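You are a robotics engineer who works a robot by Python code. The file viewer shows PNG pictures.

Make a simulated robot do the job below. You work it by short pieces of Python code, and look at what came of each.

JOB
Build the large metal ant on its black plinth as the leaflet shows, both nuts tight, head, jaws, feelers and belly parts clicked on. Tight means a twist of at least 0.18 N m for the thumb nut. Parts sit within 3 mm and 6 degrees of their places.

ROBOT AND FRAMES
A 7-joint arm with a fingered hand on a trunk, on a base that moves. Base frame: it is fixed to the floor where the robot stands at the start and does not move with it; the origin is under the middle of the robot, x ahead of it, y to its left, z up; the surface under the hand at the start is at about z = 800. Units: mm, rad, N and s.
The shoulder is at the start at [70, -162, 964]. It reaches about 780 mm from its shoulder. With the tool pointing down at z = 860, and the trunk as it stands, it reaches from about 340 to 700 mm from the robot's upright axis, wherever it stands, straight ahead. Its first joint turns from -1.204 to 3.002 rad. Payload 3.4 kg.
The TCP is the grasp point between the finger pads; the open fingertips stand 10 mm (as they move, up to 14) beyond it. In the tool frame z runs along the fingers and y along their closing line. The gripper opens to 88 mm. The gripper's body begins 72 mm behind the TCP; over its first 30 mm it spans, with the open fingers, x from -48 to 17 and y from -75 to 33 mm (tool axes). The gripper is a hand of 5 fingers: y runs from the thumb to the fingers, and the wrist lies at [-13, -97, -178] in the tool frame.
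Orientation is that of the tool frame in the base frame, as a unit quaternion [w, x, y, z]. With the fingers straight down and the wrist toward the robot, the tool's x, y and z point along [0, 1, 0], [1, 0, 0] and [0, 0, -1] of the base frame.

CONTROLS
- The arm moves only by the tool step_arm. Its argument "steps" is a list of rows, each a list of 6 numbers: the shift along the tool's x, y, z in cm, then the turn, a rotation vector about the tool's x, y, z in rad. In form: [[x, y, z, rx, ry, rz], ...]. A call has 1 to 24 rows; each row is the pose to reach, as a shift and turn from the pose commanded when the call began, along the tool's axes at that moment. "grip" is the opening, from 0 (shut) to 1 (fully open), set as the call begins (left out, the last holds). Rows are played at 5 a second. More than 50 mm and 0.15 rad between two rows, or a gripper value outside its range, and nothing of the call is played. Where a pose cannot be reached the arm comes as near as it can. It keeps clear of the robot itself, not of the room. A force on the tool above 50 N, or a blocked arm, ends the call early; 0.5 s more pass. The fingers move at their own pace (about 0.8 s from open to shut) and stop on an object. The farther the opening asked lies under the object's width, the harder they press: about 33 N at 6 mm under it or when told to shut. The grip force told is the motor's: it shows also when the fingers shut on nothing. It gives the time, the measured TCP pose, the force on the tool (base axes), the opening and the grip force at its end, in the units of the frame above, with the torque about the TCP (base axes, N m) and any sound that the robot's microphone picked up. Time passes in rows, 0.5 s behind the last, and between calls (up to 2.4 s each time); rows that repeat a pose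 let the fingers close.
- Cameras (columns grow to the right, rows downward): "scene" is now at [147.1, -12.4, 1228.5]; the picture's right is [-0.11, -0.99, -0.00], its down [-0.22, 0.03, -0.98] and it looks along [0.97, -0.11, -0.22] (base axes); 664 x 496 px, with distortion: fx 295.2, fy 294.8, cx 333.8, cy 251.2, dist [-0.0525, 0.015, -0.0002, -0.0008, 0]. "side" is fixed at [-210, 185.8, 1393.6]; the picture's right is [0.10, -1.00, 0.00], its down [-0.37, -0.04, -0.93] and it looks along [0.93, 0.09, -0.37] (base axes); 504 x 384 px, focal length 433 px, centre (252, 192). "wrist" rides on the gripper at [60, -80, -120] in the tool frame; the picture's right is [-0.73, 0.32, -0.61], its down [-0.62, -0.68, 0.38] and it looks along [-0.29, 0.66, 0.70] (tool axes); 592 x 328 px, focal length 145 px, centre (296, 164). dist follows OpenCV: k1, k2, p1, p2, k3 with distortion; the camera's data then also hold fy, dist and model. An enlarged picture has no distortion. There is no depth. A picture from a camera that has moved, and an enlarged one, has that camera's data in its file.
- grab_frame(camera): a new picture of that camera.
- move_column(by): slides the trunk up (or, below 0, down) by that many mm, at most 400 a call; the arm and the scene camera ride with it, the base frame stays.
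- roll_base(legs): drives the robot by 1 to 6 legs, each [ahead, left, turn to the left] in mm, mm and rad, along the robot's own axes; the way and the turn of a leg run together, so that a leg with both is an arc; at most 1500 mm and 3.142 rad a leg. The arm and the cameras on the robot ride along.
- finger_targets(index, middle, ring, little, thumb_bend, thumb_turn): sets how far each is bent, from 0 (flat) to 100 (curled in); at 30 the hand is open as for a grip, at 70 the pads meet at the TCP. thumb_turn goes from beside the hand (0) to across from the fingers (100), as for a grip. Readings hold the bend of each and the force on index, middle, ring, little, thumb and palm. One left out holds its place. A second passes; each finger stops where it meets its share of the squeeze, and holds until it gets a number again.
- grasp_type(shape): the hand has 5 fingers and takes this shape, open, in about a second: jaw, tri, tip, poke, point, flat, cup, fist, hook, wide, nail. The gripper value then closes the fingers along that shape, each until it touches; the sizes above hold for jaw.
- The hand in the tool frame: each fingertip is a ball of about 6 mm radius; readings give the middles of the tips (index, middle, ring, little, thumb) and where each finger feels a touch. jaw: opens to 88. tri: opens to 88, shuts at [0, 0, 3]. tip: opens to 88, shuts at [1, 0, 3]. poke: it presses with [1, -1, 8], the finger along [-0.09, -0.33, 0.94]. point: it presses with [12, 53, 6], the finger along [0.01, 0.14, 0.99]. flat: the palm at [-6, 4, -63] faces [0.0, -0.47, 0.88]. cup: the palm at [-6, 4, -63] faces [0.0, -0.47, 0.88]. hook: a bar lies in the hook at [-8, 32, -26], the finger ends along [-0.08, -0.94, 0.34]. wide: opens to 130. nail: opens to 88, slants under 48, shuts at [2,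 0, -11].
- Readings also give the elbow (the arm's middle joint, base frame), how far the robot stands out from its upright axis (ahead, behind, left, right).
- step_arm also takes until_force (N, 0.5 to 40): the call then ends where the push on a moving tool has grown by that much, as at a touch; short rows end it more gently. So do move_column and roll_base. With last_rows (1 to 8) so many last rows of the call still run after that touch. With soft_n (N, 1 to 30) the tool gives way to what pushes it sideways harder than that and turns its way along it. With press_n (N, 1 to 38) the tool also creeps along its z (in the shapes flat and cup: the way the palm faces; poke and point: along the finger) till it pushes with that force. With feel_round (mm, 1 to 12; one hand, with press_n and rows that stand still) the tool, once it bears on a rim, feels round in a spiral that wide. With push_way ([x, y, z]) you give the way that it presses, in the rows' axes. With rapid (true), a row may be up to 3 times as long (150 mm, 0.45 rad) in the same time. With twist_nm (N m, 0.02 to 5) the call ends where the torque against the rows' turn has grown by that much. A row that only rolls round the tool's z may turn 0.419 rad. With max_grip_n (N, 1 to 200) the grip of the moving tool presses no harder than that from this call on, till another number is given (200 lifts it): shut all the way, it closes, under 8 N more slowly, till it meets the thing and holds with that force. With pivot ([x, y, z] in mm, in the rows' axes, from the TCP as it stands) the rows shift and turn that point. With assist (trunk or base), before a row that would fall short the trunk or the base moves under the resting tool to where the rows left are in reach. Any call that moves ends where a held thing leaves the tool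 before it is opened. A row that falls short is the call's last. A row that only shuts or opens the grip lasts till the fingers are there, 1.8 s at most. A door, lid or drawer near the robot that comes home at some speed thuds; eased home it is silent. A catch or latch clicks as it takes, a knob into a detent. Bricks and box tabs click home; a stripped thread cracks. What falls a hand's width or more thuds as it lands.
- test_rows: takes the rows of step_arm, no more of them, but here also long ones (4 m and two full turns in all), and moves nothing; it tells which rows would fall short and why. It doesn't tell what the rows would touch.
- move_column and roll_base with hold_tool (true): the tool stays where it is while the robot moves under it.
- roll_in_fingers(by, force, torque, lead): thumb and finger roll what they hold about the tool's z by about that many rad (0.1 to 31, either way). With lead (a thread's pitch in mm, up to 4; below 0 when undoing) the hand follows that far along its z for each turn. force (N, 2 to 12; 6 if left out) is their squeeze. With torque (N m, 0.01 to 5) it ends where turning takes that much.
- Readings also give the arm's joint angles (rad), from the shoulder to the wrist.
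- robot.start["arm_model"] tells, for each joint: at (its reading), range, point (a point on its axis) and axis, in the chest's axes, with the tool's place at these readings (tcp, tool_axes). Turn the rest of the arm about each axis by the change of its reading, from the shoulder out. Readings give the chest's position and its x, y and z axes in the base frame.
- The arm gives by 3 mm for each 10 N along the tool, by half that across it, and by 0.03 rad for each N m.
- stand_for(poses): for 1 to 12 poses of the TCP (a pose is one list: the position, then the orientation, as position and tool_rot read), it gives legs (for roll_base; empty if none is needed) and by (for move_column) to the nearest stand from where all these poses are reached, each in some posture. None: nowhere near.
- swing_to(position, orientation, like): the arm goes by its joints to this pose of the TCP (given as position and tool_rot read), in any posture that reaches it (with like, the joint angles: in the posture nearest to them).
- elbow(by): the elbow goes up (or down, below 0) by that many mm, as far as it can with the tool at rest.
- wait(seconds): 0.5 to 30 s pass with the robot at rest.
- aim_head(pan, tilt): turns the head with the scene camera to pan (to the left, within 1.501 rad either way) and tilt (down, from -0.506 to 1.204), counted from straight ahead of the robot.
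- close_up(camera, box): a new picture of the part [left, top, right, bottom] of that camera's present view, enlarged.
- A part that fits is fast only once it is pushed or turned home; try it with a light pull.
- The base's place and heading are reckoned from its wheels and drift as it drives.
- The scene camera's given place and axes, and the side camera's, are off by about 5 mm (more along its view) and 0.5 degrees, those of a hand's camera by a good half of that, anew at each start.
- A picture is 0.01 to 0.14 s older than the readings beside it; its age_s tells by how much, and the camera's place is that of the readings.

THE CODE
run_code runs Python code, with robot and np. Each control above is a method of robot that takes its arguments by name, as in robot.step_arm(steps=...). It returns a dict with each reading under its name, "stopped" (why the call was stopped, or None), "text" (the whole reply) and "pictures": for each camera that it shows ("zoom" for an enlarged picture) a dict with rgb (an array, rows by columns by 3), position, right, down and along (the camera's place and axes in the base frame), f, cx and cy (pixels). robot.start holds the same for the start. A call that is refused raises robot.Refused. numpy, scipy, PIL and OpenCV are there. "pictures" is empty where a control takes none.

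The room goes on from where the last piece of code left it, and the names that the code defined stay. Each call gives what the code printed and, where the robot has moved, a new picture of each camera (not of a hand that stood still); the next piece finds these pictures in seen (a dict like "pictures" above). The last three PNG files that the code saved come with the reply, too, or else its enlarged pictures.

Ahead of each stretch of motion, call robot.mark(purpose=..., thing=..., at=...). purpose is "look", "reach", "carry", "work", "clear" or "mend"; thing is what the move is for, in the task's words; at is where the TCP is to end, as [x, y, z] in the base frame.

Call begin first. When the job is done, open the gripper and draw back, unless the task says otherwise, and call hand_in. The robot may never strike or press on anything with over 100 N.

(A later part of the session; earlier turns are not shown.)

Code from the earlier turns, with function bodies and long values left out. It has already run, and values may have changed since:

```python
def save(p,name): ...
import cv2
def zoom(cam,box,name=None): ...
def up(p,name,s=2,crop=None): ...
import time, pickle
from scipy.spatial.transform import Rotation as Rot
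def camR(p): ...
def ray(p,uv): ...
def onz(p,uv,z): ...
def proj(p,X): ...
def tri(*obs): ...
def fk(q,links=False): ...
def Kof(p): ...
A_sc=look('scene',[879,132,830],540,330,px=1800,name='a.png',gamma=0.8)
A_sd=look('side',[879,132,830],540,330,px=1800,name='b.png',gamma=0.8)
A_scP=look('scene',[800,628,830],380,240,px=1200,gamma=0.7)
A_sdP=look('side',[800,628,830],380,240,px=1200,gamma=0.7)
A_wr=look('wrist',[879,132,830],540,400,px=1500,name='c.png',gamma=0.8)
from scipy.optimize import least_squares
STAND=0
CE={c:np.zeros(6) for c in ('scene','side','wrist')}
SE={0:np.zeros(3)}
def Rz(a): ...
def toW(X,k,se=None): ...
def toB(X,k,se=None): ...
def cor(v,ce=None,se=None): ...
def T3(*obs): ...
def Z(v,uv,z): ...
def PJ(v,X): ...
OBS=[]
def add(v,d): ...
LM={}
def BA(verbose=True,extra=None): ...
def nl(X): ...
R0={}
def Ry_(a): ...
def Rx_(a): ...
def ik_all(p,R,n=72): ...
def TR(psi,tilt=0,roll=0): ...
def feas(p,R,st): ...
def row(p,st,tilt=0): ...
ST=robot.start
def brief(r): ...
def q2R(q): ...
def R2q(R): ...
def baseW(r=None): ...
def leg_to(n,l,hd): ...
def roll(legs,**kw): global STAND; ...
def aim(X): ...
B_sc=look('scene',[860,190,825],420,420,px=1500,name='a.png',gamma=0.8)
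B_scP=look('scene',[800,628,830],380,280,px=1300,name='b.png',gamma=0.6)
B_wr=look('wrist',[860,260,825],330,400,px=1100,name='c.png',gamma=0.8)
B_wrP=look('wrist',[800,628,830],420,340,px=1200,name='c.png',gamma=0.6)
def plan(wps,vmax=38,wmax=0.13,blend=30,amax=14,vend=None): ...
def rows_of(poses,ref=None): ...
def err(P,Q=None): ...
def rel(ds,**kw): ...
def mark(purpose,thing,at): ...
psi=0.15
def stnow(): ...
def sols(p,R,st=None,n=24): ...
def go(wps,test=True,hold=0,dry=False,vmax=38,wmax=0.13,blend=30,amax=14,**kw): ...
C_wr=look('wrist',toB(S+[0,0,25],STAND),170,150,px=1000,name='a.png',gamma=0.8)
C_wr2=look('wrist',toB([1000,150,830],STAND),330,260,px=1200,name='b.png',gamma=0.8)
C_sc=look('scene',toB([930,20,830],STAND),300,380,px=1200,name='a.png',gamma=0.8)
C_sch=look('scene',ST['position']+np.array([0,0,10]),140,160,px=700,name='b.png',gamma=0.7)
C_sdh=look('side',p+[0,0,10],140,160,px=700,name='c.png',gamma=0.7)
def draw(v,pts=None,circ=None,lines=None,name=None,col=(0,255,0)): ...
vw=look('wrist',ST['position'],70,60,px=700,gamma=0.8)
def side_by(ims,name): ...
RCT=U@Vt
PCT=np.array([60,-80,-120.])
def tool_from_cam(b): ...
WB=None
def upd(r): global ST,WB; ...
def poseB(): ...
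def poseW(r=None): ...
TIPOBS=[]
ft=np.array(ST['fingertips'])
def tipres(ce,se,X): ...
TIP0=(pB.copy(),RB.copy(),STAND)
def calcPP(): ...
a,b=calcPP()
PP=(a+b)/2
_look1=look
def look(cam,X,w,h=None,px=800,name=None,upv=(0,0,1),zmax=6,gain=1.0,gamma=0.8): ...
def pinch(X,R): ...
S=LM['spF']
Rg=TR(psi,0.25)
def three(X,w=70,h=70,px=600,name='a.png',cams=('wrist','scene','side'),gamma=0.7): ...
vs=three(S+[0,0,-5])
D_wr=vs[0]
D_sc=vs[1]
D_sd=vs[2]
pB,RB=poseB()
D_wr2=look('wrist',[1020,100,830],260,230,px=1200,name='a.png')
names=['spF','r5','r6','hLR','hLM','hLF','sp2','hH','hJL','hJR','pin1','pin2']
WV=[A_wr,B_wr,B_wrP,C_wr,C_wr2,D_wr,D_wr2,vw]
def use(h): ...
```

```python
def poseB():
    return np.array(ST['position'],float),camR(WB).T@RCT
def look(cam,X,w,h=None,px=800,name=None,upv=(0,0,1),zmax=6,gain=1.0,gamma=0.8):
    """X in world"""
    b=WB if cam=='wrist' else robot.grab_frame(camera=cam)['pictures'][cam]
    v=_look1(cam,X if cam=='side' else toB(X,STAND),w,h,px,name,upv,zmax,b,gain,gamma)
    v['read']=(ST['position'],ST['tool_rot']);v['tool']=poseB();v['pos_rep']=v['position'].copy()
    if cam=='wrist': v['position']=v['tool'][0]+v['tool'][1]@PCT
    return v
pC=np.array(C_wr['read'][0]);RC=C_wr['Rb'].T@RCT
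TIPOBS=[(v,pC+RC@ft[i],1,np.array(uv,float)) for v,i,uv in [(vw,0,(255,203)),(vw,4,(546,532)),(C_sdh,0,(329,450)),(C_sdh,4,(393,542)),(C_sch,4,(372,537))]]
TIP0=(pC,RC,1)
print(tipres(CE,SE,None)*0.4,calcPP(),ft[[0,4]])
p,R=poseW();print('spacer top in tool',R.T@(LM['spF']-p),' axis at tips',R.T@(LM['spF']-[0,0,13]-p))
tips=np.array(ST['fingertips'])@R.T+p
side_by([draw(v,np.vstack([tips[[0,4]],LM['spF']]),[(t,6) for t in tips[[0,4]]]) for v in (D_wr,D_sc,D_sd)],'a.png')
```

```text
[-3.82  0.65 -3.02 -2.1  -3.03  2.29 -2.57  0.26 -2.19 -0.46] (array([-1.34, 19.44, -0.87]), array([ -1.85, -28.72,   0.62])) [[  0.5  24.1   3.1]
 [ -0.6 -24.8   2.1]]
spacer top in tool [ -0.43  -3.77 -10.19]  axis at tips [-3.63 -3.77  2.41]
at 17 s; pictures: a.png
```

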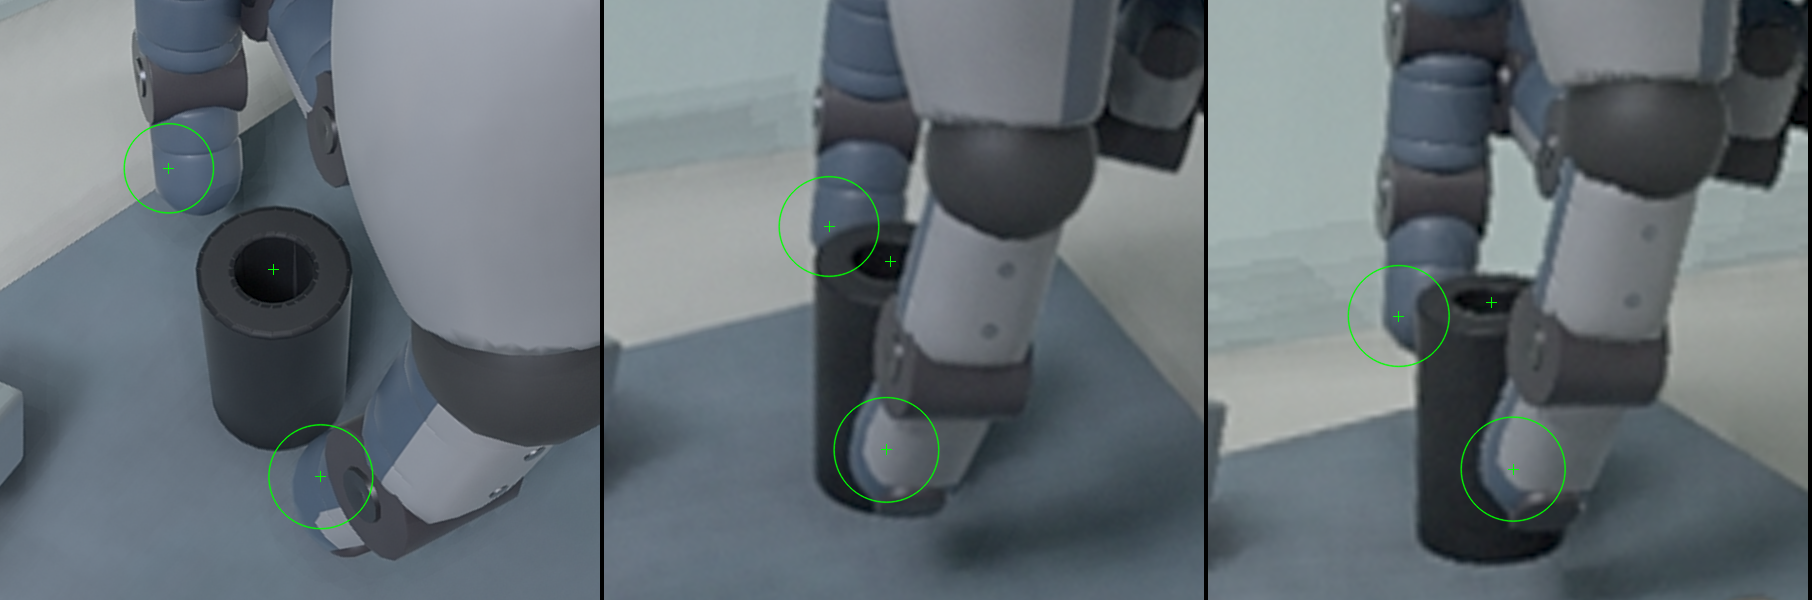

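```python
PE={}   # per hand pose shift (base axes) of the true tool against the reading
def pkey(v): return tuple(np.round(v['read'][0],0))+(v['stand'],)
for v in (C_sdh,C_sch): v['read']=C_wr['read']
def cor(v,ce=None,se=None,pe=None):
    e=(ce or CE)[v['cam']];Rb=v['Rb']
    dR=Rb.T@Rot.from_rotvec(e[:3]).as_matrix()@Rb
    pos=v['position']+Rb.T@e[3:]
    if v['cam']=='wrist': pos=pos+(PE if pe is None else pe).get(pkey(v),0)
    if v['cam']!='side':
        dR=Rz((se or SE)[v['stand']][2])@dR;pos=toW(pos,v['stand'],se)
    w=dict(v);w.update(position=pos,right=dR@v['right'],down=dR@v['down'],along=dR@v['along']);return w
from scipy.sparse import lil_matrix
def BA(verbose=True,spe=1.5,stip=1.0):
    cnt={}
    for v,k,uv in OBS: cnt[k]=cnt.get(k,0)+1
    names=sorted(k for k in cnt if cnt[k]>=2);obs=[o for o in OBS if cnt[o[1]]>=2]
    stands=sorted({v['stand'] for v,k,uv in obs if v['cam']!='side'}-{0})
    pks=sorted({pkey(v) for v,k,uv in obs if v['cam']=='wrist'})
    X0=np.array([LM[k] if k in LM else T3(*[(v,uv) for v,kk,uv in obs if kk==k])[0] for k in names])
    cams=list(CE);views={}
    for v,k,uv in obs: views.setdefault(id(v),(v,[],[])); views[id(v)][1].append(names.index(k)); views[id(v)][2].append(uv)
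    n1=18+3*len(stands);n2=n1+3*len(pks)
    def unpack(x):
        ce={c:x[6*i:6*i+6] for i,c in enumerate(cams)};se=dict(SE)
        for i,s in enumerate(stands): se[s]=x[18+3*i:21+3*i]
        return ce,se,{k:x[n1+3*i:n1+3*i+3] for i,k in enumerate(pks)},x[n2:].reshape(-1,3)
    def res(x,detail=False):
        ce,se,pe,X=unpack(x);out=[];L=dict(zip(names,X))
        for v,idx,uv in views.values():
            w=cor(v,ce,se,pe);D=np.linalg.norm(X[idx]-w['position'],axis=1)
            e=(proj(w,X[idx])-np.array(uv))*(D/v['f'])[:,None]
            if detail: print(v['cam'],v['stand'],'rms %.2f'%np.sqrt((e**2).mean()),[(names[i],np.round(ee,1).tolist()) for i,ee in zip(idx,e) if np.linalg.norm(ee)>0.7],end='; ')
            out.append(e.ravel()/0.25)
        for c in cams: out.append(ce[c]/((0.55 if c=='wrist' else 1)*np.array([.006,.006,.006,4,4,7])))
        for k in pks: out.append(pe[k]/spe)
        for v,P,k,uv in TIPOBS:
            w=cor(v,ce,se,pe);Pw=toW(P+pe.get(tuple(np.round(v['read'][0],0))+(k,),0),k,se);e=(proj(w,Pw)[0]-uv)*np.linalg.norm(Pw-w['position'])/v['f'];out.append(e/stip)
            if detail: print('tip',e,end='')
        out.append([(np.linalg.norm(L['r6']-L['r1'])-190)/0.2,(np.linalg.norm(L['tBR']-L['tBL'])-400)/0.4,(L['r6'][2]-L['r1'][2])/0.15,(L['tBR'][2]-L['tBL'][2])/0.2,(L['tFL'][2]-L['tBL'][2])/0.2,(L['spF'][2]-L['spN'][2])/0.2])
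        return np.concatenate(out)
    x0=np.concatenate([CE[c] for c in cams]+[SE[s] for s in stands]+[PE.get(k,np.zeros(3)) for k in pks]+[X0.ravel()])
    r=least_squares(res,x0,loss='soft_l1',f_scale=2,x_scale='jac')
    ce,se,pe,X=unpack(r.x);CE.update(ce);SE.update(se);PE.update(pe);LM.update(dict(zip(names,X)))
    if verbose:
        res(r.x,True);print()
        for c in cams: print(c,np.degrees(CE[c][:3]),CE[c][3:])
        for s in stands: print('stand',s,SE[s][:2],np.degrees(SE[s][2]))
        for k in pks:
            v=[v for v,_,_ in views.values() if v['cam']=='wrist' and pkey(v)==k][0];print(np.array(k),'fit',PE[k],'cam',v['pos_rep']-v['position'])
t0=time.time();BA(spe=3);print(time.time()-t0);print(LM['spF'],LM['tBR'],LM['tFL'],LM['pb1'])
```

```text
scene 0 rms 0.21 [('hLF', [0.8, -0.1])]; side 0 rms 0.18 []; wrist 0 rms 0.17 []; scene 1 rms 0.15 []; wrist 1 rms 0.17 []; scene 0 rms 0.09 []; side 0 rms 0.13 []; scene 1 rms 0.11 []; wrist 1 rms 0.23 []; wrist 1 rms 0.19 []; wrist 1 rms 0.10 []; scene 1 rms 0.12 []; wrist 1 rms 0.11 []; wrist 1 rms 0.09 []; tip [-0.53  0.49]tip [ 0.62 -1.74]tip [-0.33  1.25]tip [-0.   -0.73]tip [-0.02 -0.76]
scene [-0.16  0.01 -0.29] [ 0.44 -3.4   1.83]
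side [ 0.22 -0.09 -0.05] [ 1.17 -1.82 -0.92]
wrist [-0.04 -0.19  0.26] [ 3.85 -2.57  0.84]
stand 1 [-12.24  15.05] 1.295568987794633
[ 539. -100. 1116.    0.] fit [-0.41 -0.29  0.36] cam [1.09 0.9  1.81]
[ 594.  396. 1117.    1.] fit [-0.72 -0.27  0.43] cam [1.25 0.77 0.04]
[1082.   32.  884.    1.] fit [-1.46  0.15 -0.65] cam [-1.56 -2.12  2.  ]
[1090.   33.  838.    1.] fit [-0.75 -0.15 -2.17] cam [ 0.09 -1.6  -0.77]
5.711995363235474
[1083.29   52.71  845.22] [1134.61   34.4   814.51] [634.63 232.22 814.54] [804.52 655.3  808.79]
at 17 s; pictures: none, as the robot has not moved
```

```python
def poseB():
    R=camR(WB).T@RCT;pr=np.array(ST['position'],float);k=tuple(np.round(pr,0))+(STAND,)
    return (pr+PE[k] if k in PE else pr+0.35*(np.array(WB['position'])-R@PCT-pr)),R
def look(cam,X,w,h=None,px=800,name=None,upv=(0,0,1),zmax=6,gain=1.0,gamma=0.8):
    """X in world"""
    b=WB if cam=='wrist' else robot.grab_frame(camera=cam)['pictures'][cam]
    v=_look1(cam,X if cam=='side' else toB(X,STAND),w,h,px,name,upv,zmax,b,gain,gamma)
    v['read']=(ST['position'],ST['tool_rot']);v['Rt']=camR(WB).T@RCT;v['pos_rep']=v['position'].copy()
    if cam=='wrist': v['position']=np.array(ST['position'])+v['Rt']@PCT
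    return v
p,R=poseW();print('spacer top in tool',R.T@(LM['spF']-p),' axis at tips',R.T@(LM['spF']-[0,0,13]-p))
tips=np.array(ST['fingertips'])@R.T+p
side_by([draw(v,np.vstack([tips[[0,4]],LM['spF']]),[(t,6) for t in tips[[0,4]]]) for v in (D_wr,D_sc,D_sd)],'a.png')
```

```text
spacer top in tool [ 1.46 -0.95 -8.8 ]  axis at tips [-1.74 -0.95  3.8 ]
at 17 s; pictures: a.png
```

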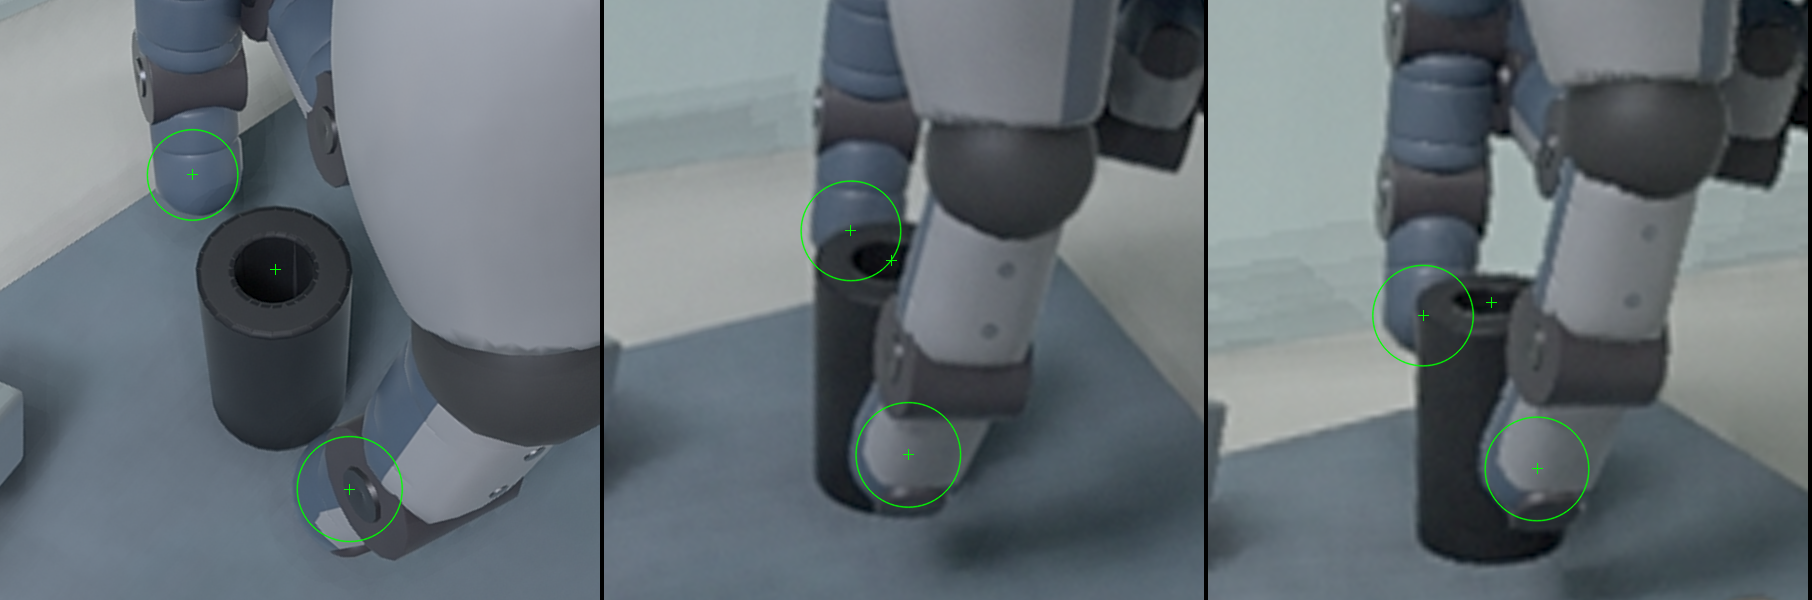

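```python
PP=np.array([0,-0.3,3.0])
p,R=poseW();d=LM['spF']-[0,0,11.5]-(p+R@PP);d[2]=0;print(d)
rel([d])
r=rel([[0,0,0]],grip=0,max_grip_n=12);print(r['fingertips'],r['text'][-300:])
vs=three(LM['spF']+[0,0,-10])
```

```text
[-0.42 -1.56  0.  ]
stopped: None | time_s=17.8 position=[1088.1, 32.3, 837.4] force=[-0.2, 0.2, -0.1] ft_torque=[0.05, -0.03, 0.02] gripper_width=36.4 finger_force=0.0 finger forces=[0.1, 0.0, 0.0, 0.0, 0.1, 0.0] joint angles=[1.733, 1.436, -2.187, 0.808, 1.892, -0.576, 0.424] elbow=[759.3, -123.6, 1081.5]
   > joints allow a turn about the tool's z of: [0.873, 0.0]
   at [1083.42   52.06  837.58]
stopped: None | time_s=19.3 position=[1088.1, 32.6, 837.3] force=[0.4, 0.6, 1.4] ft_torque=[-0.02, 0.01, 0.04] gripper_width=13.5 finger_force=11.6 finger forces=[7.5, 0.0, 0.1, 0.1, 7.5, 0.0] joint angles=[1.733, 1.436, -2.187, 0.808, 1.892, -0.576, 0.424] elbow=[759.6, -119.2, 1077.4]
   > mean force: [-0.01, -0.1, 0.04]
   > touch: [[0.8, 5.1, 3.1], -, -, -, [-0.4, -11.3, 2.2]]
   > joints allow a turn about the tool's z of: [0.873, 0.0]
   at [1083.43   52.37  837.5 ]
[[1.3, 8.9, 3.4], [-7.2, -2.6, -42.2], [-21.1, -6.0, -48.6], [-30.0, -7.2, -53.3], [0.2, -15.0, 1.6]]  [0.873, 0.0]
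trunk travel left (down, up): [-570.0, 370.0]
robot x, y, heading: [279.5, -54.7, 1.148]
stands out: [432.0, 261.0, 261.0, 755.0]
chest position: [283.8, -52.9, 1083.7]
chest axes: [[0.4146, 0.91, -0.0002], [-0.91, 0.4146, 0.003], [0.0028, -0.0011, 1.0]]
head pan, tilt: [-0.759, 0.742]
at 19 s; pictures: scene, wrist, side, a.png
```

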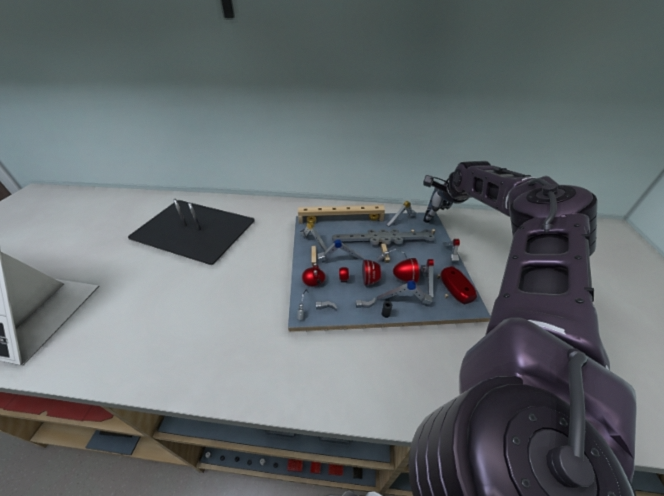

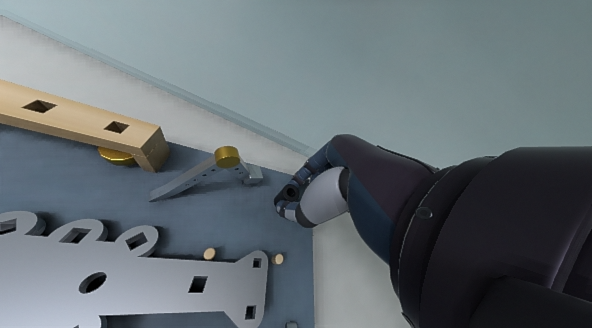

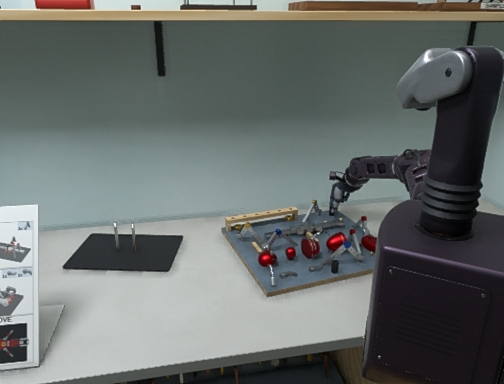

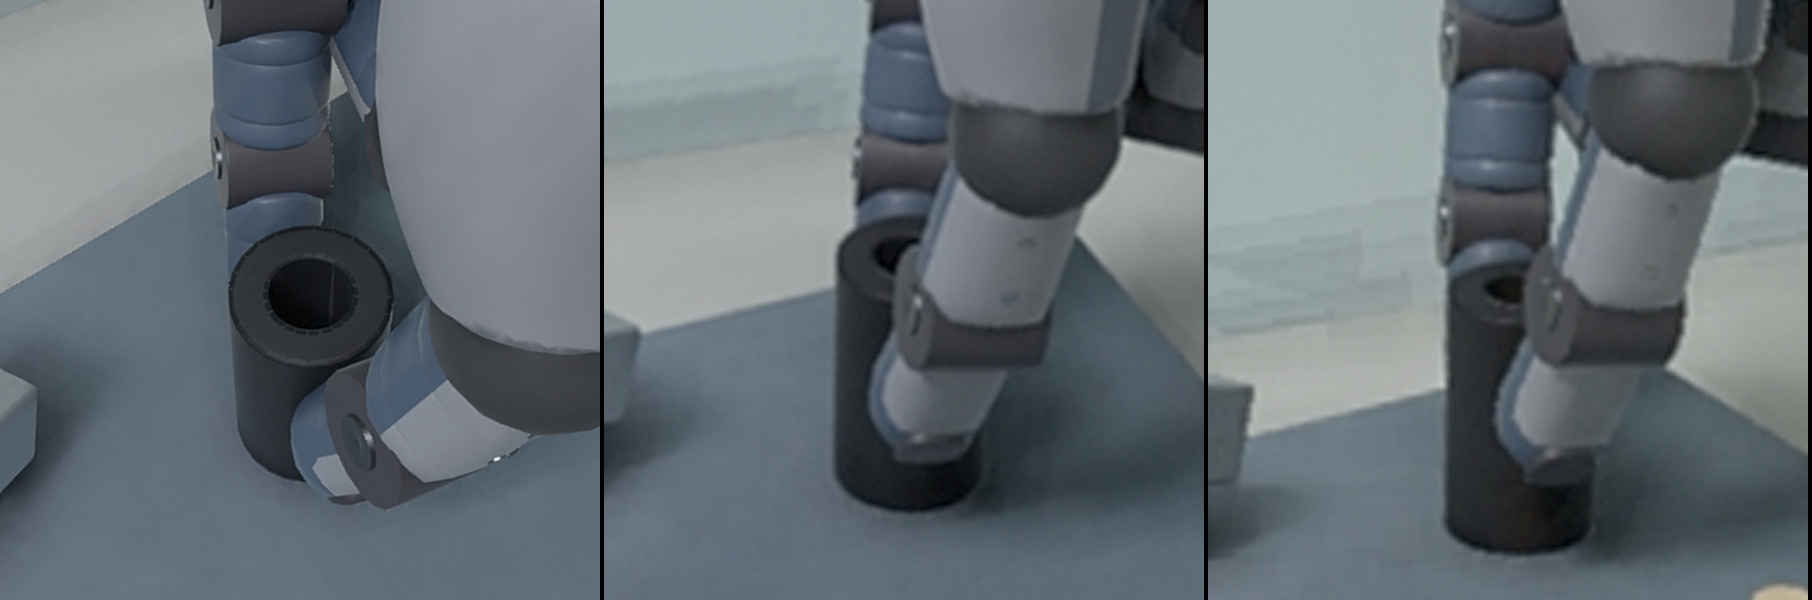

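```python
def marg(p,R,st):
    s=[x for x in sols(p,R,st,48) if x[1][5]<0 and x[1][2]<0.3 and x[1][0]>0 and x[2][2]>930]
    if not s: return None
    sc_=lambda x:min(x[0],1.5*abs(x[1][1]-1.571))
    b=max(s,key=sc_);return sc_(b),b[3],b[1]
def table(tasks,stands):
    print(' '*26,' '.join('%9s'%t[0] for t in tasks))
    for st in stands:
        o=[]
        for nm,p,R in tasks:
            m=marg(p,R,st);o.append('       --' if m is None else '%4.2f/%4d'%(m[0],m[1]))
        print('%-26s'%str(st),' '.join(o))
cs=(LM['sp1']+LM['sp2'])/2;cp=(LM['pb1']+LM['pb2'])/2
tasks=[('p1hi',LM['pt1']+[0,0,45],TR(.75,.25)),('p1lo',LM['pb1']+[0,0,35],TR(.75,.25)),('spN',LM['spN']-[0,0,9],TR(-.3,.25)),('spN2',LM['spN']-[0,0,9],TR(0.4,.25)),('spine',cs,TR(.457,0,.21)),('spineb',cs,TR(.457,0,-.21)),('spHi',cp+[0,0,110],TR(.05)),('spLo',cp+[0,0,37],TR(.05)),('R1',R0['hipR1'],TR(-.93)),('R1pl',cp+[-22,-30,48],TR(-.83)),('R1pl2',cp+[-22,-30,48],TR(-.83,-.5))]
table(tasks,[(247,l,hd,zc) for l in (160,220,300) for hd in (0.9,1.1,1.3) for zc in (1083,)])
```

```text
p1hi      p1lo       spN      spN2     spine    spineb      spHi      spLo        R1      R1pl     R1pl2
(247, 160, 0.9, 1083)      0.58/ 555 0.62/ 558 0.31/ 311 0.37/ 378 0.42/ 561 0.10/ 508 0.26/ 558 0.32/ 561 0.41/ 458        --        --
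(247, 160, 1.1, 1083)      0.61/ 528 0.71/ 531 0.28/ 323 0.37/ 392 0.04/ 561 0.51/ 511 0.21/ 528 0.31/ 532 0.56/ 460        --        --
(247, 160, 1.3, 1083)      0.55/ 508 0.61/ 511 0.37/ 343 0.29/ 415 0.30/ 570 0.52/ 523 0.14/ 503 0.24/ 507 0.51/ 471        --        --
(247, 220, 0.9, 1083)      0.60/ 532 0.73/ 535 0.33/ 354 0.42/ 424        --        -- 0.27/ 527 0.34/ 530 0.47/ 488        --        --
(247, 220, 1.1, 1083)      0.58/ 508 0.75/ 512 0.34/ 369 0.45/ 442        -- 0.47/ 546 0.19/ 499 0.28/ 502 0.60/ 494        --        --
(247, 220, 1.3, 1083)      0.34/ 491 0.45/ 495 0.32/ 393 0.18/ 466        -- 0.52/ 561 0.11/ 476 0.21/ 480 0.57/ 509        --        --
(247, 300, 0.9, 1083)      0.60/ 512 0.72/ 515 0.41/ 418 0.54/ 491        --        -- 0.28/ 493 0.32/ 497 0.30/ 537        --        --
(247, 300, 1.1, 1083)      0.49/ 492 0.54/ 495 0.48/ 436 0.28/ 511        --        -- 0.20/ 469 0.30/ 472 0.52/ 547        --        --
(247, 300, 1.3, 1083)      0.21/ 480 0.41/ 483 0.14/ 462 0.06/ 537        --        -- 0.04/ 451 0.23/ 454 0.49/ 565        --        --
at 19 s; pictures: none, as the robot has not moved
```

```python
from scipy.ndimage import map_coordinates, gaussian_filter
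def edge_meas(v,segs,rng,step=8,thr=4.0,w=None):
    """segs: (A,B,polarity[,inside point]); returns rows (seg index, t, pixel found, normal)"""
    w=w or cor(v)
    if 'g' not in v: v['g']=gaussian_filter(v['rgb'].astype(np.float32),(1,1,0))
    G=v['g'];H,W=G.shape[:2];out=[];o=np.arange(-rng-2,rng+2.01,0.5)
    for si,sg in enumerate(segs):
        A,B,pol=sg[:3]
        if min((np.array([A,B])-w['position'])@w['along'])<20: continue
        a,b=proj(w,[A,B]);L=np.linalg.norm(b-a)
        if L<3: continue
        tg=(b-a)/L;nr=np.array([-tg[1],tg[0]])
        if len(sg)>3 and (proj(w,sg[3])[0]-a)@nr>0: nr=-nr
        n=int(np.clip(L/step,2,80))
        for t in (np.arange(n)+0.5)/n:
            c=proj(w,np.array(A)*(1-t)+np.array(B)*t)[0]
            pts=c+o[:,None,None]*nr+np.array([-2,0,2])[None,:,None]*tg
            if pts.min()<1 or pts[...,0].max()>W-2 or pts[...,1].max()>H-2: continue
            pr=np.stack([map_coordinates(G[...,k],[pts[...,1],pts[...,0]],order=1).mean(1) for k in range(3)],1)
            if pr.sum(1).min()<3: continue
            d=pr[2:]-pr[:-2]
            s=np.sqrt((d**2).mean(1)) if pol==0 else (pol*d.mean(1) if abs(pol)==1 else (d[:,0]-d[:,2])*1.5)
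            i=int(np.argmax(s[2:-2]))+2
            if s[i]<thr or s[i]<s[i-1] or s[i]<s[i+1]: continue
            den=s[i-1]-2*s[i]+s[i+1];f=0.5*(s[i-1]-s[i+1])/den if den<0 else 0
            out.append((si,t,c+(o[i+1]+0.5*f)*nr,nr))
    return out
def efit(views,model,x0,rngs=(8,3,1.5),prior=None,corf=None,thr=4.0,quiet=False):
    """model(x,w)->segs; rngs in mm"""
    x=np.array(x0,float);x0=x.copy();corf=corf or (lambda v,x:cor(v))
    for rg in rngs:
        ms=[]
        for v in views:
            w=corf(v,x);sg=model(x,w);sc_=v['f']/np.linalg.norm(np.mean([s[0] for s in sg],0)-w['position'])
            m=edge_meas(v,sg,max(2,rg*sc_),thr=thr,w=w)
            if m: ms.append((v,np.array([a[0] for a in m]),np.array([a[1] for a in m]),np.array([a[2] for a in m]),np.array([a[3] for a in m]),sc_,w))
        def res(x,pr=True):
            out=[]
            for v,si,t,uv,nr,sc_,w0 in ms:
                w=corf(v,x);sg=model(x,w0);A=np.array([s[0] for s in sg])[si];B=np.array([s[1] for s in sg])[si]
                out.append(((proj(w,A*(1-t[:,None])+B*t[:,None])-uv)*nr).sum(1)/sc_)
            if prior is not None and pr: out.append((x-x0)/np.array(prior)*0.2)
            return np.concatenate(out)
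        x=least_squares(res,x,loss='soft_l1',f_scale=rg/10,x_scale='jac').x
        x=least_squares(res,x,loss='cauchy',f_scale=max(0.15,rg/10),x_scale='jac').x
    e=res(x,False)
    if not quiet: print('efit n',len(e),'median %.2f'%np.median(np.abs(e)),'inliers %.2f'%(np.abs(e)<0.5).mean())
    return x
def plinth_segs(c,th,L,W,z,w):
    R=Rz(th);C=np.array([c[0],c[1],z]);out=[]
    for n_,hl,hw in [((1,0),L/2,W/2),((-1,0),L/2,W/2),((0,1),W/2,L/2),((0,-1),W/2,L/2)]:
        n3=R@[n_[0],n_[1],0];t3=np.cross([0,0,1],n3);m=C+n3*hl
        if (w['position']-m)@n3<0: out.append((m-t3*(hw-12),m+t3*(hw-12),1,C))
    return out
x=efit([A_scP,A_sdP,B_scP,B_wrP],lambda x,w:plinth_segs(x[:2],x[2],x[3],x[4],808.8,w),[cp[0],cp[1],-1.525,280,190],prior=[1,1,1,30,30]);print(x,x[2],cp,LM['pt1']-LM['pt2'])
PL=x.copy()
def rect(c,th,L,W,z): return np.array([[c[0],c[1],z]+Rz(th)@[a*L/2,b*W/2,0] for a,b in [(1,1),(1,-1),(-1,-1),(-1,1),(1,1)]])
side_by([draw(v,lines=[rect(x[:2],x[2],x[3],x[4],808.8)]) for v in (A_sdP,B_scP)],'a.png')
def tray_segs(x,w):
    r=rect(x[:2],x[2],x[3],x[4],x[5]);C=r[:4].mean(0);out=[]
    for i in range(4):
        a,b=r[i],r[i+1];m=(a+b)/2;near=(w['position']-m)@(m-C)>0
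        out.append((a*.97+b*.03,a*.03+b*.97,2 if near else 1,C))
    return out
c=(LM['tFL']+LM['tBR'])/2
TY=efit([A_sc,A_sd,A_wr,B_sc,B_wr,C_sc],tray_segs,[c[0],c[1],-1.113,400,360,814.5],rngs=(4,2,1));print(TY,TY[2])
```

```text
efit n 431 median 0.15 inliers 0.85
[805.9  631.4   -1.52 278.27 191.51] -1.523846367282243 [805.9  631.4  808.67] [-2.01 48.15 -0.16]
efit n 1275 median 0.06 inliers 0.95
[884.12 133.32  -1.11 399.92 359.71 815.22] -1.1087046497376092
at 19 s; pictures: a.png
```

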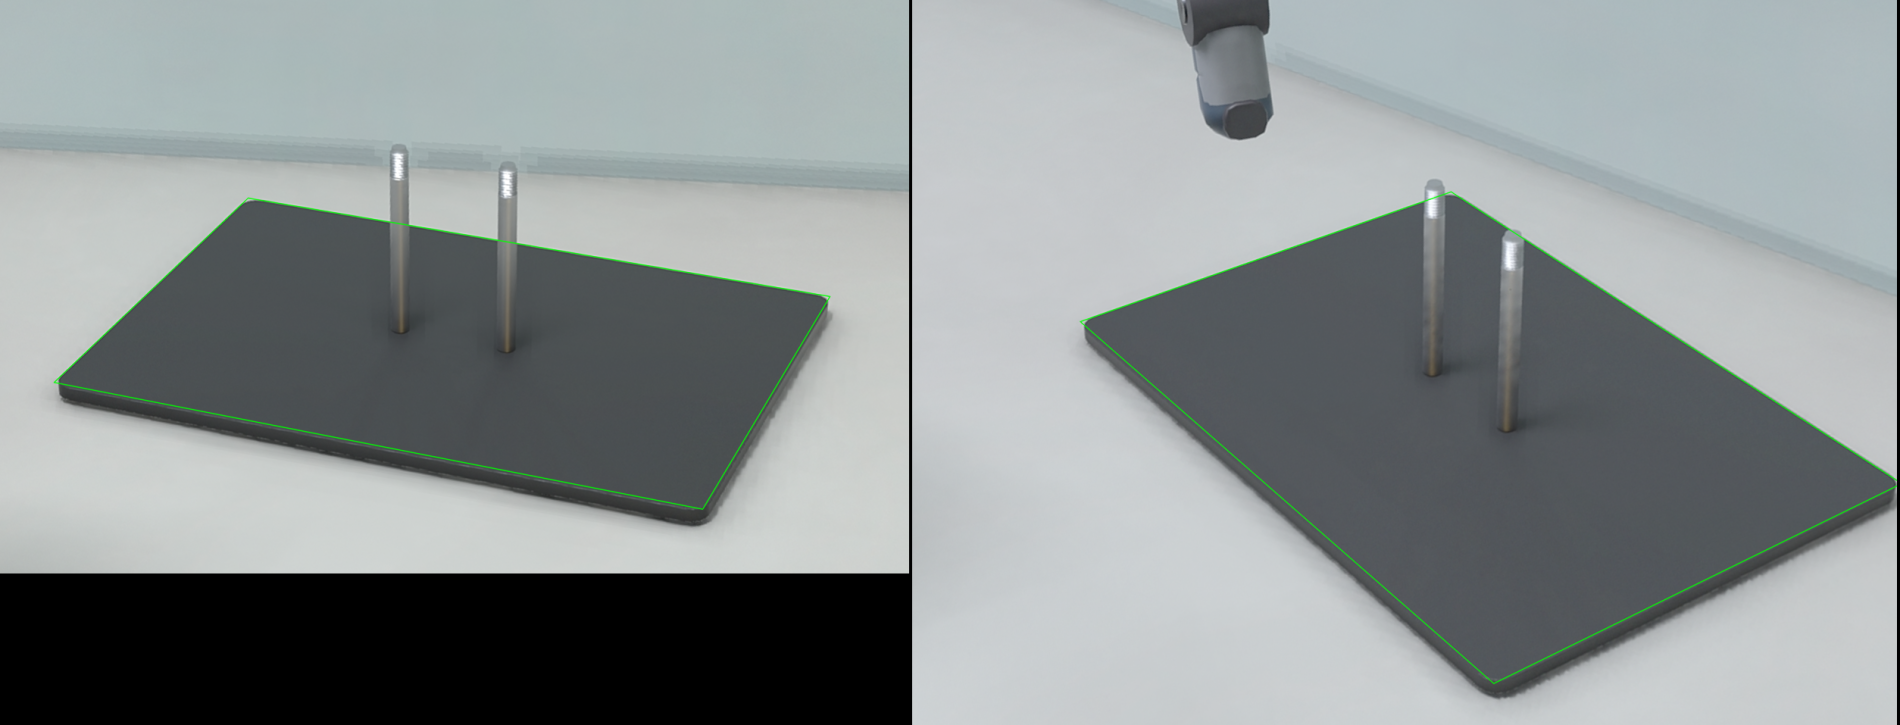

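```python
def plinth_segs2(c,th,L,W,z,w,near=True):
    R=Rz(th);C=np.array([c[0],c[1],z]);out=[]
    for n_,hl,hw in [((1,0),L/2,W/2),((-1,0),L/2,W/2),((0,1),W/2,L/2),((0,-1),W/2,L/2)]:
        n3=R@[n_[0],n_[1],0];t3=np.cross([0,0,1],n3);m=C+n3*hl
        if (w['position']-m)@n3<0: out.append((m-t3*(hw-12),m+t3*(hw-12),1,C))
        elif near: out.append((m-t3*(hw-12),m+t3*(hw-12),-1,C))
    return out
x=efit([A_scP,A_sdP,B_scP,B_wrP],lambda x,w:plinth_segs2(x[:2],x[2],x[3],x[4],x[5],w),[cp[0],cp[1],-1.524,280,195,808],rngs=(2,1.2,1),thr=1.5);print(x,x[2],cp)
PL=x.copy()
def localize(which='pt',rngs=(18,8,3,1.5),name=None):
    vs=[]
    if 'p' in which: vs.append(look('scene',[PL[0],PL[1],820],400,320,px=1000,gamma=0.6))
    if 't' in which: vs.append(look('scene',[TY[0],TY[1],815],600,480,px=1200))
    k=STAND
    def corf(v,x):
        se=dict(SE);se[k]=x;return cor(v,None,se)
    def model(x,w):
        return plinth_segs2(PL[:2],PL[2],PL[3],PL[4],PL[5],w,False) if w['rgb'].shape[1]==1000 else tray_segs(TY,w)
    old=SE[k].copy();SE[k]=efit(vs,model,SE[k],rngs=rngs,prior=[30,30,.05],corf=corf)
    print('stand',k,'change',SE[k][:2]-old[:2],np.degrees(SE[k][2]-old[2]),'base',nl(baseW()[0]),baseW()[1])
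    if name: side_by([draw(v,lines=[rect(PL[:2],*PL[2:]),rect(TY[:2],*TY[2:])]) for v in vs],name)
    return vs
p,R=poseW()
mark('carry','far black spacer to the rear post',LM['pt1']+[0,0,-45])
go([(p+[0,0,60],R),(p+[-70,30,125],TR(0.35,0.25))],dry=True)
r=go([(p+[0,0,60],R),(p+[-70,30,125],TR(0.35,0.25))],blend=20);print(r['fingertips'])
E_v=three(poseW()[0]+[0,0,-8],60,60)
```

```text
efit n 795 median 0.11 inliers 0.90
[806.95 632.71  -1.52 280.01 194.24 807.35] -1.5228753887220388 [805.9  631.4  808.67]
7 every row is in reach
stopped: None | time_s=21.3 position=[1019.0, 61.2, 961.1] force=[-0.6, 0.5, -0.5] ft_torque=[0.0, 0.01, 0.01] gripper_width=12.3 finger_force=12.6 finger forces=[11.2, 0.0, 0.0, 0.0, 11.3, 0.0] joint angles=[2.1, 1.653, -1.857, 1.288, 1.372, -1.107, 0.534] elbow=[741.2, -179.1, 1078.5]
   > touch: [[0.3, 6.0, 2.8], -, -, -, [0.6, -9.9, 2.2]]
   > joints allow a turn about the tool's z of: [0.873, -1.047]
   at [1013.81   80.13  961.83] off [ 0.38 -2.24 -0.67] deg [ 0.17 -0.13  0.39]
[[1.3, 8.9, 3.4], [-6.9, -2.6, -49.7], [-21.6, -4.6, -53.8], [-31.0, -5.5, -57.2], [0.2, -15.0, 1.6]]
at 21 s; pictures: scene, wrist, side, a.png
```

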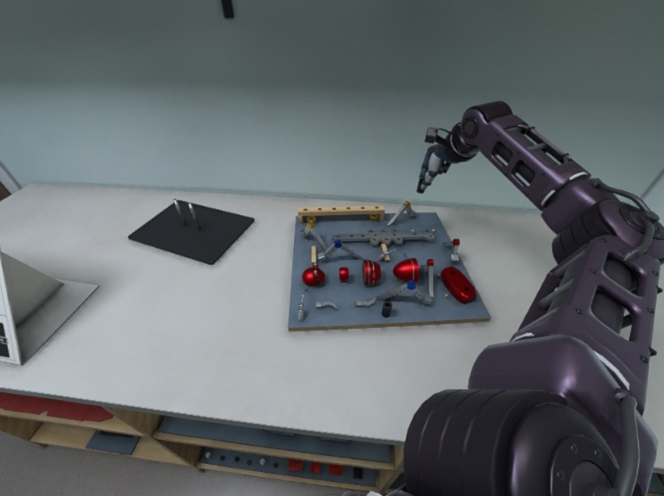

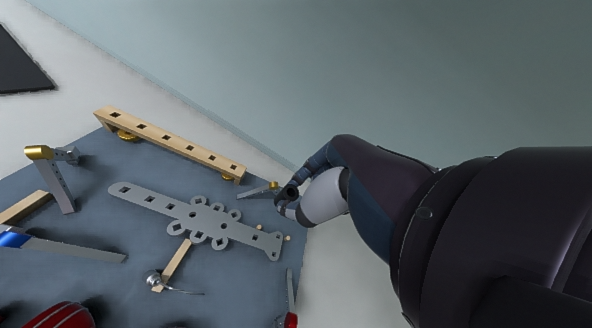

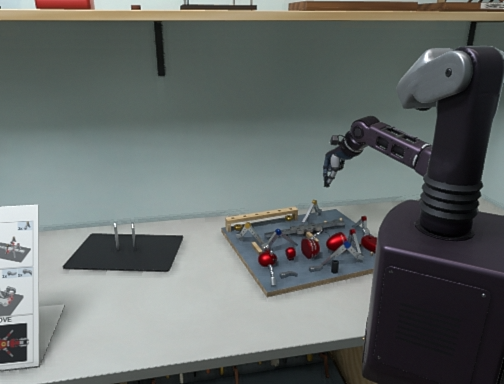

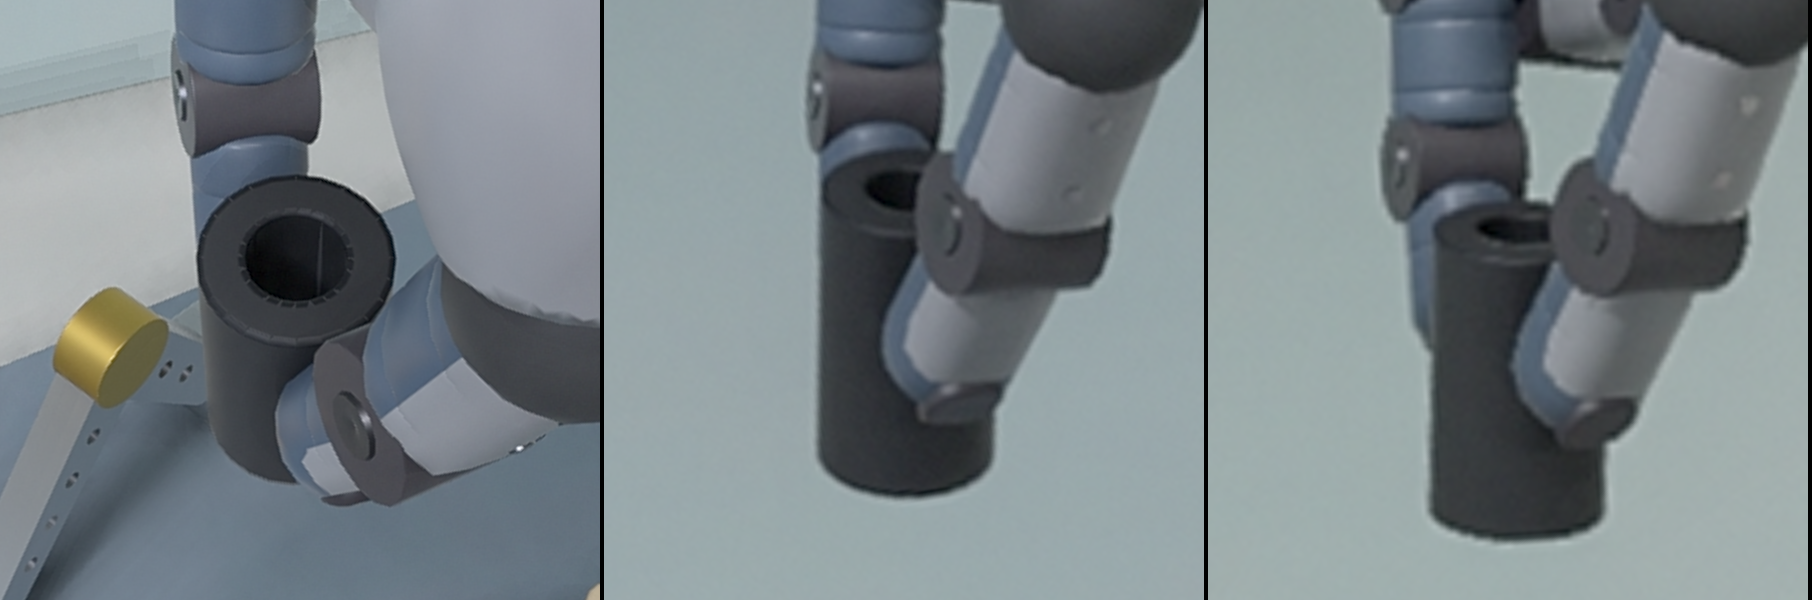

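```python
def circ(c,a,r,n=24,pol=0,keep=None):
    a=a/np.linalg.norm(a);u=np.cross(a,[1,0.3,0.1]);u/=np.linalg.norm(u);v=np.cross(a,u)
    P=[c+r*(np.cos(t)*u+np.sin(t)*v) for t in np.linspace(0,2*np.pi,n+1)]
    return [(P[i],P[i+1],pol,c) for i in range(n)]
def cyl_segs(top,a,r,L,w,ri=None,pol=1,ref=None):
    """a: unit axis pointing up; silhouettes, top rim, near half of the bottom rim"""
    d=top-a*L/2-w['position'];d-=a*(d@a);D=np.linalg.norm(d);d/=D;s=np.cross(a,d);out=[]
    k=r/D;m=np.sqrt(1-k*k)
    for sg in (1,-1):
        o=r*(sg*s*m-d*k);out.append((top+o-a*1.5,top+o-a*(L-1.5),pol,top-a*L/2))
    def arc(c,r,t0,t1,n,pol): 
        P=[c+r*(np.cos(t)*d+np.sin(t)*s) for t in np.linspace(t0,t1,n+1)];return [(P[i],P[i+1],pol,c) for i in range(n)]
    out+=arc(top,r,-1.5,1.5,14,pol)+arc(top-a*L,r,np.pi-1.5,np.pi+1.5,14,pol)
    if ri: out+=arc(top,ri,0,2*np.pi,20,1)
    return out
def showsegs(vs,model,x,name,corf=None):
    ims=[]
    for v in vs:
        w=corf(v,x) if corf else cor(v);im=v['rgb'].copy()
        for s in model(x,w): cv2.polylines(im,[np.round(proj(w,[s[0],s[1]])*16).astype(np.int32)],False,(0,255,0),1,cv2.LINE_AA,4)
        ims.append(im)
    side_by(ims,name)
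ax_=lambda a,b: np.array([a,b,1.])/np.sqrt(1+a*a+b*b)
p,R=poseW()
top0=T3((E_v[0],(296,257)),(E_v[2],(316,228)))[0];print(R.T@(top0-p))
m=lambda x,w:cyl_segs(x[:3],ax_(x[3],x[4]),x[5],x[6],w,x[7])
x=efit(E_v,m,list(top0)+[0,0,8.6,30,4.4],rngs=(2,1,0.6),prior=[3,3,3,.2,.2,1,1,1],thr=2);print(x,np.degrees(x[3:5]))
showsegs(E_v,m,x,'a.png')
HT=R.T@(x[:3]-p);HA=R.T@ax_(x[3],x[4]);print(HT,HA)
E_wr=look('wrist',[900,170,825],430,400,px=1500,name='b.png',upv=(0.9,0.44,0))
```

```text
[ 2.94 -2.98 -7.53]
efit n 331 median 0.10 inliers 0.95
[1010.77   80.03  969.84   -0.01   -0.03    8.86   29.87    4.64] [-0.34 -1.59]
[ 2.93 -2.86 -7.52] [ 0.23 -0.01 -0.97]
at 21 s; pictures: a.png, b.png
```

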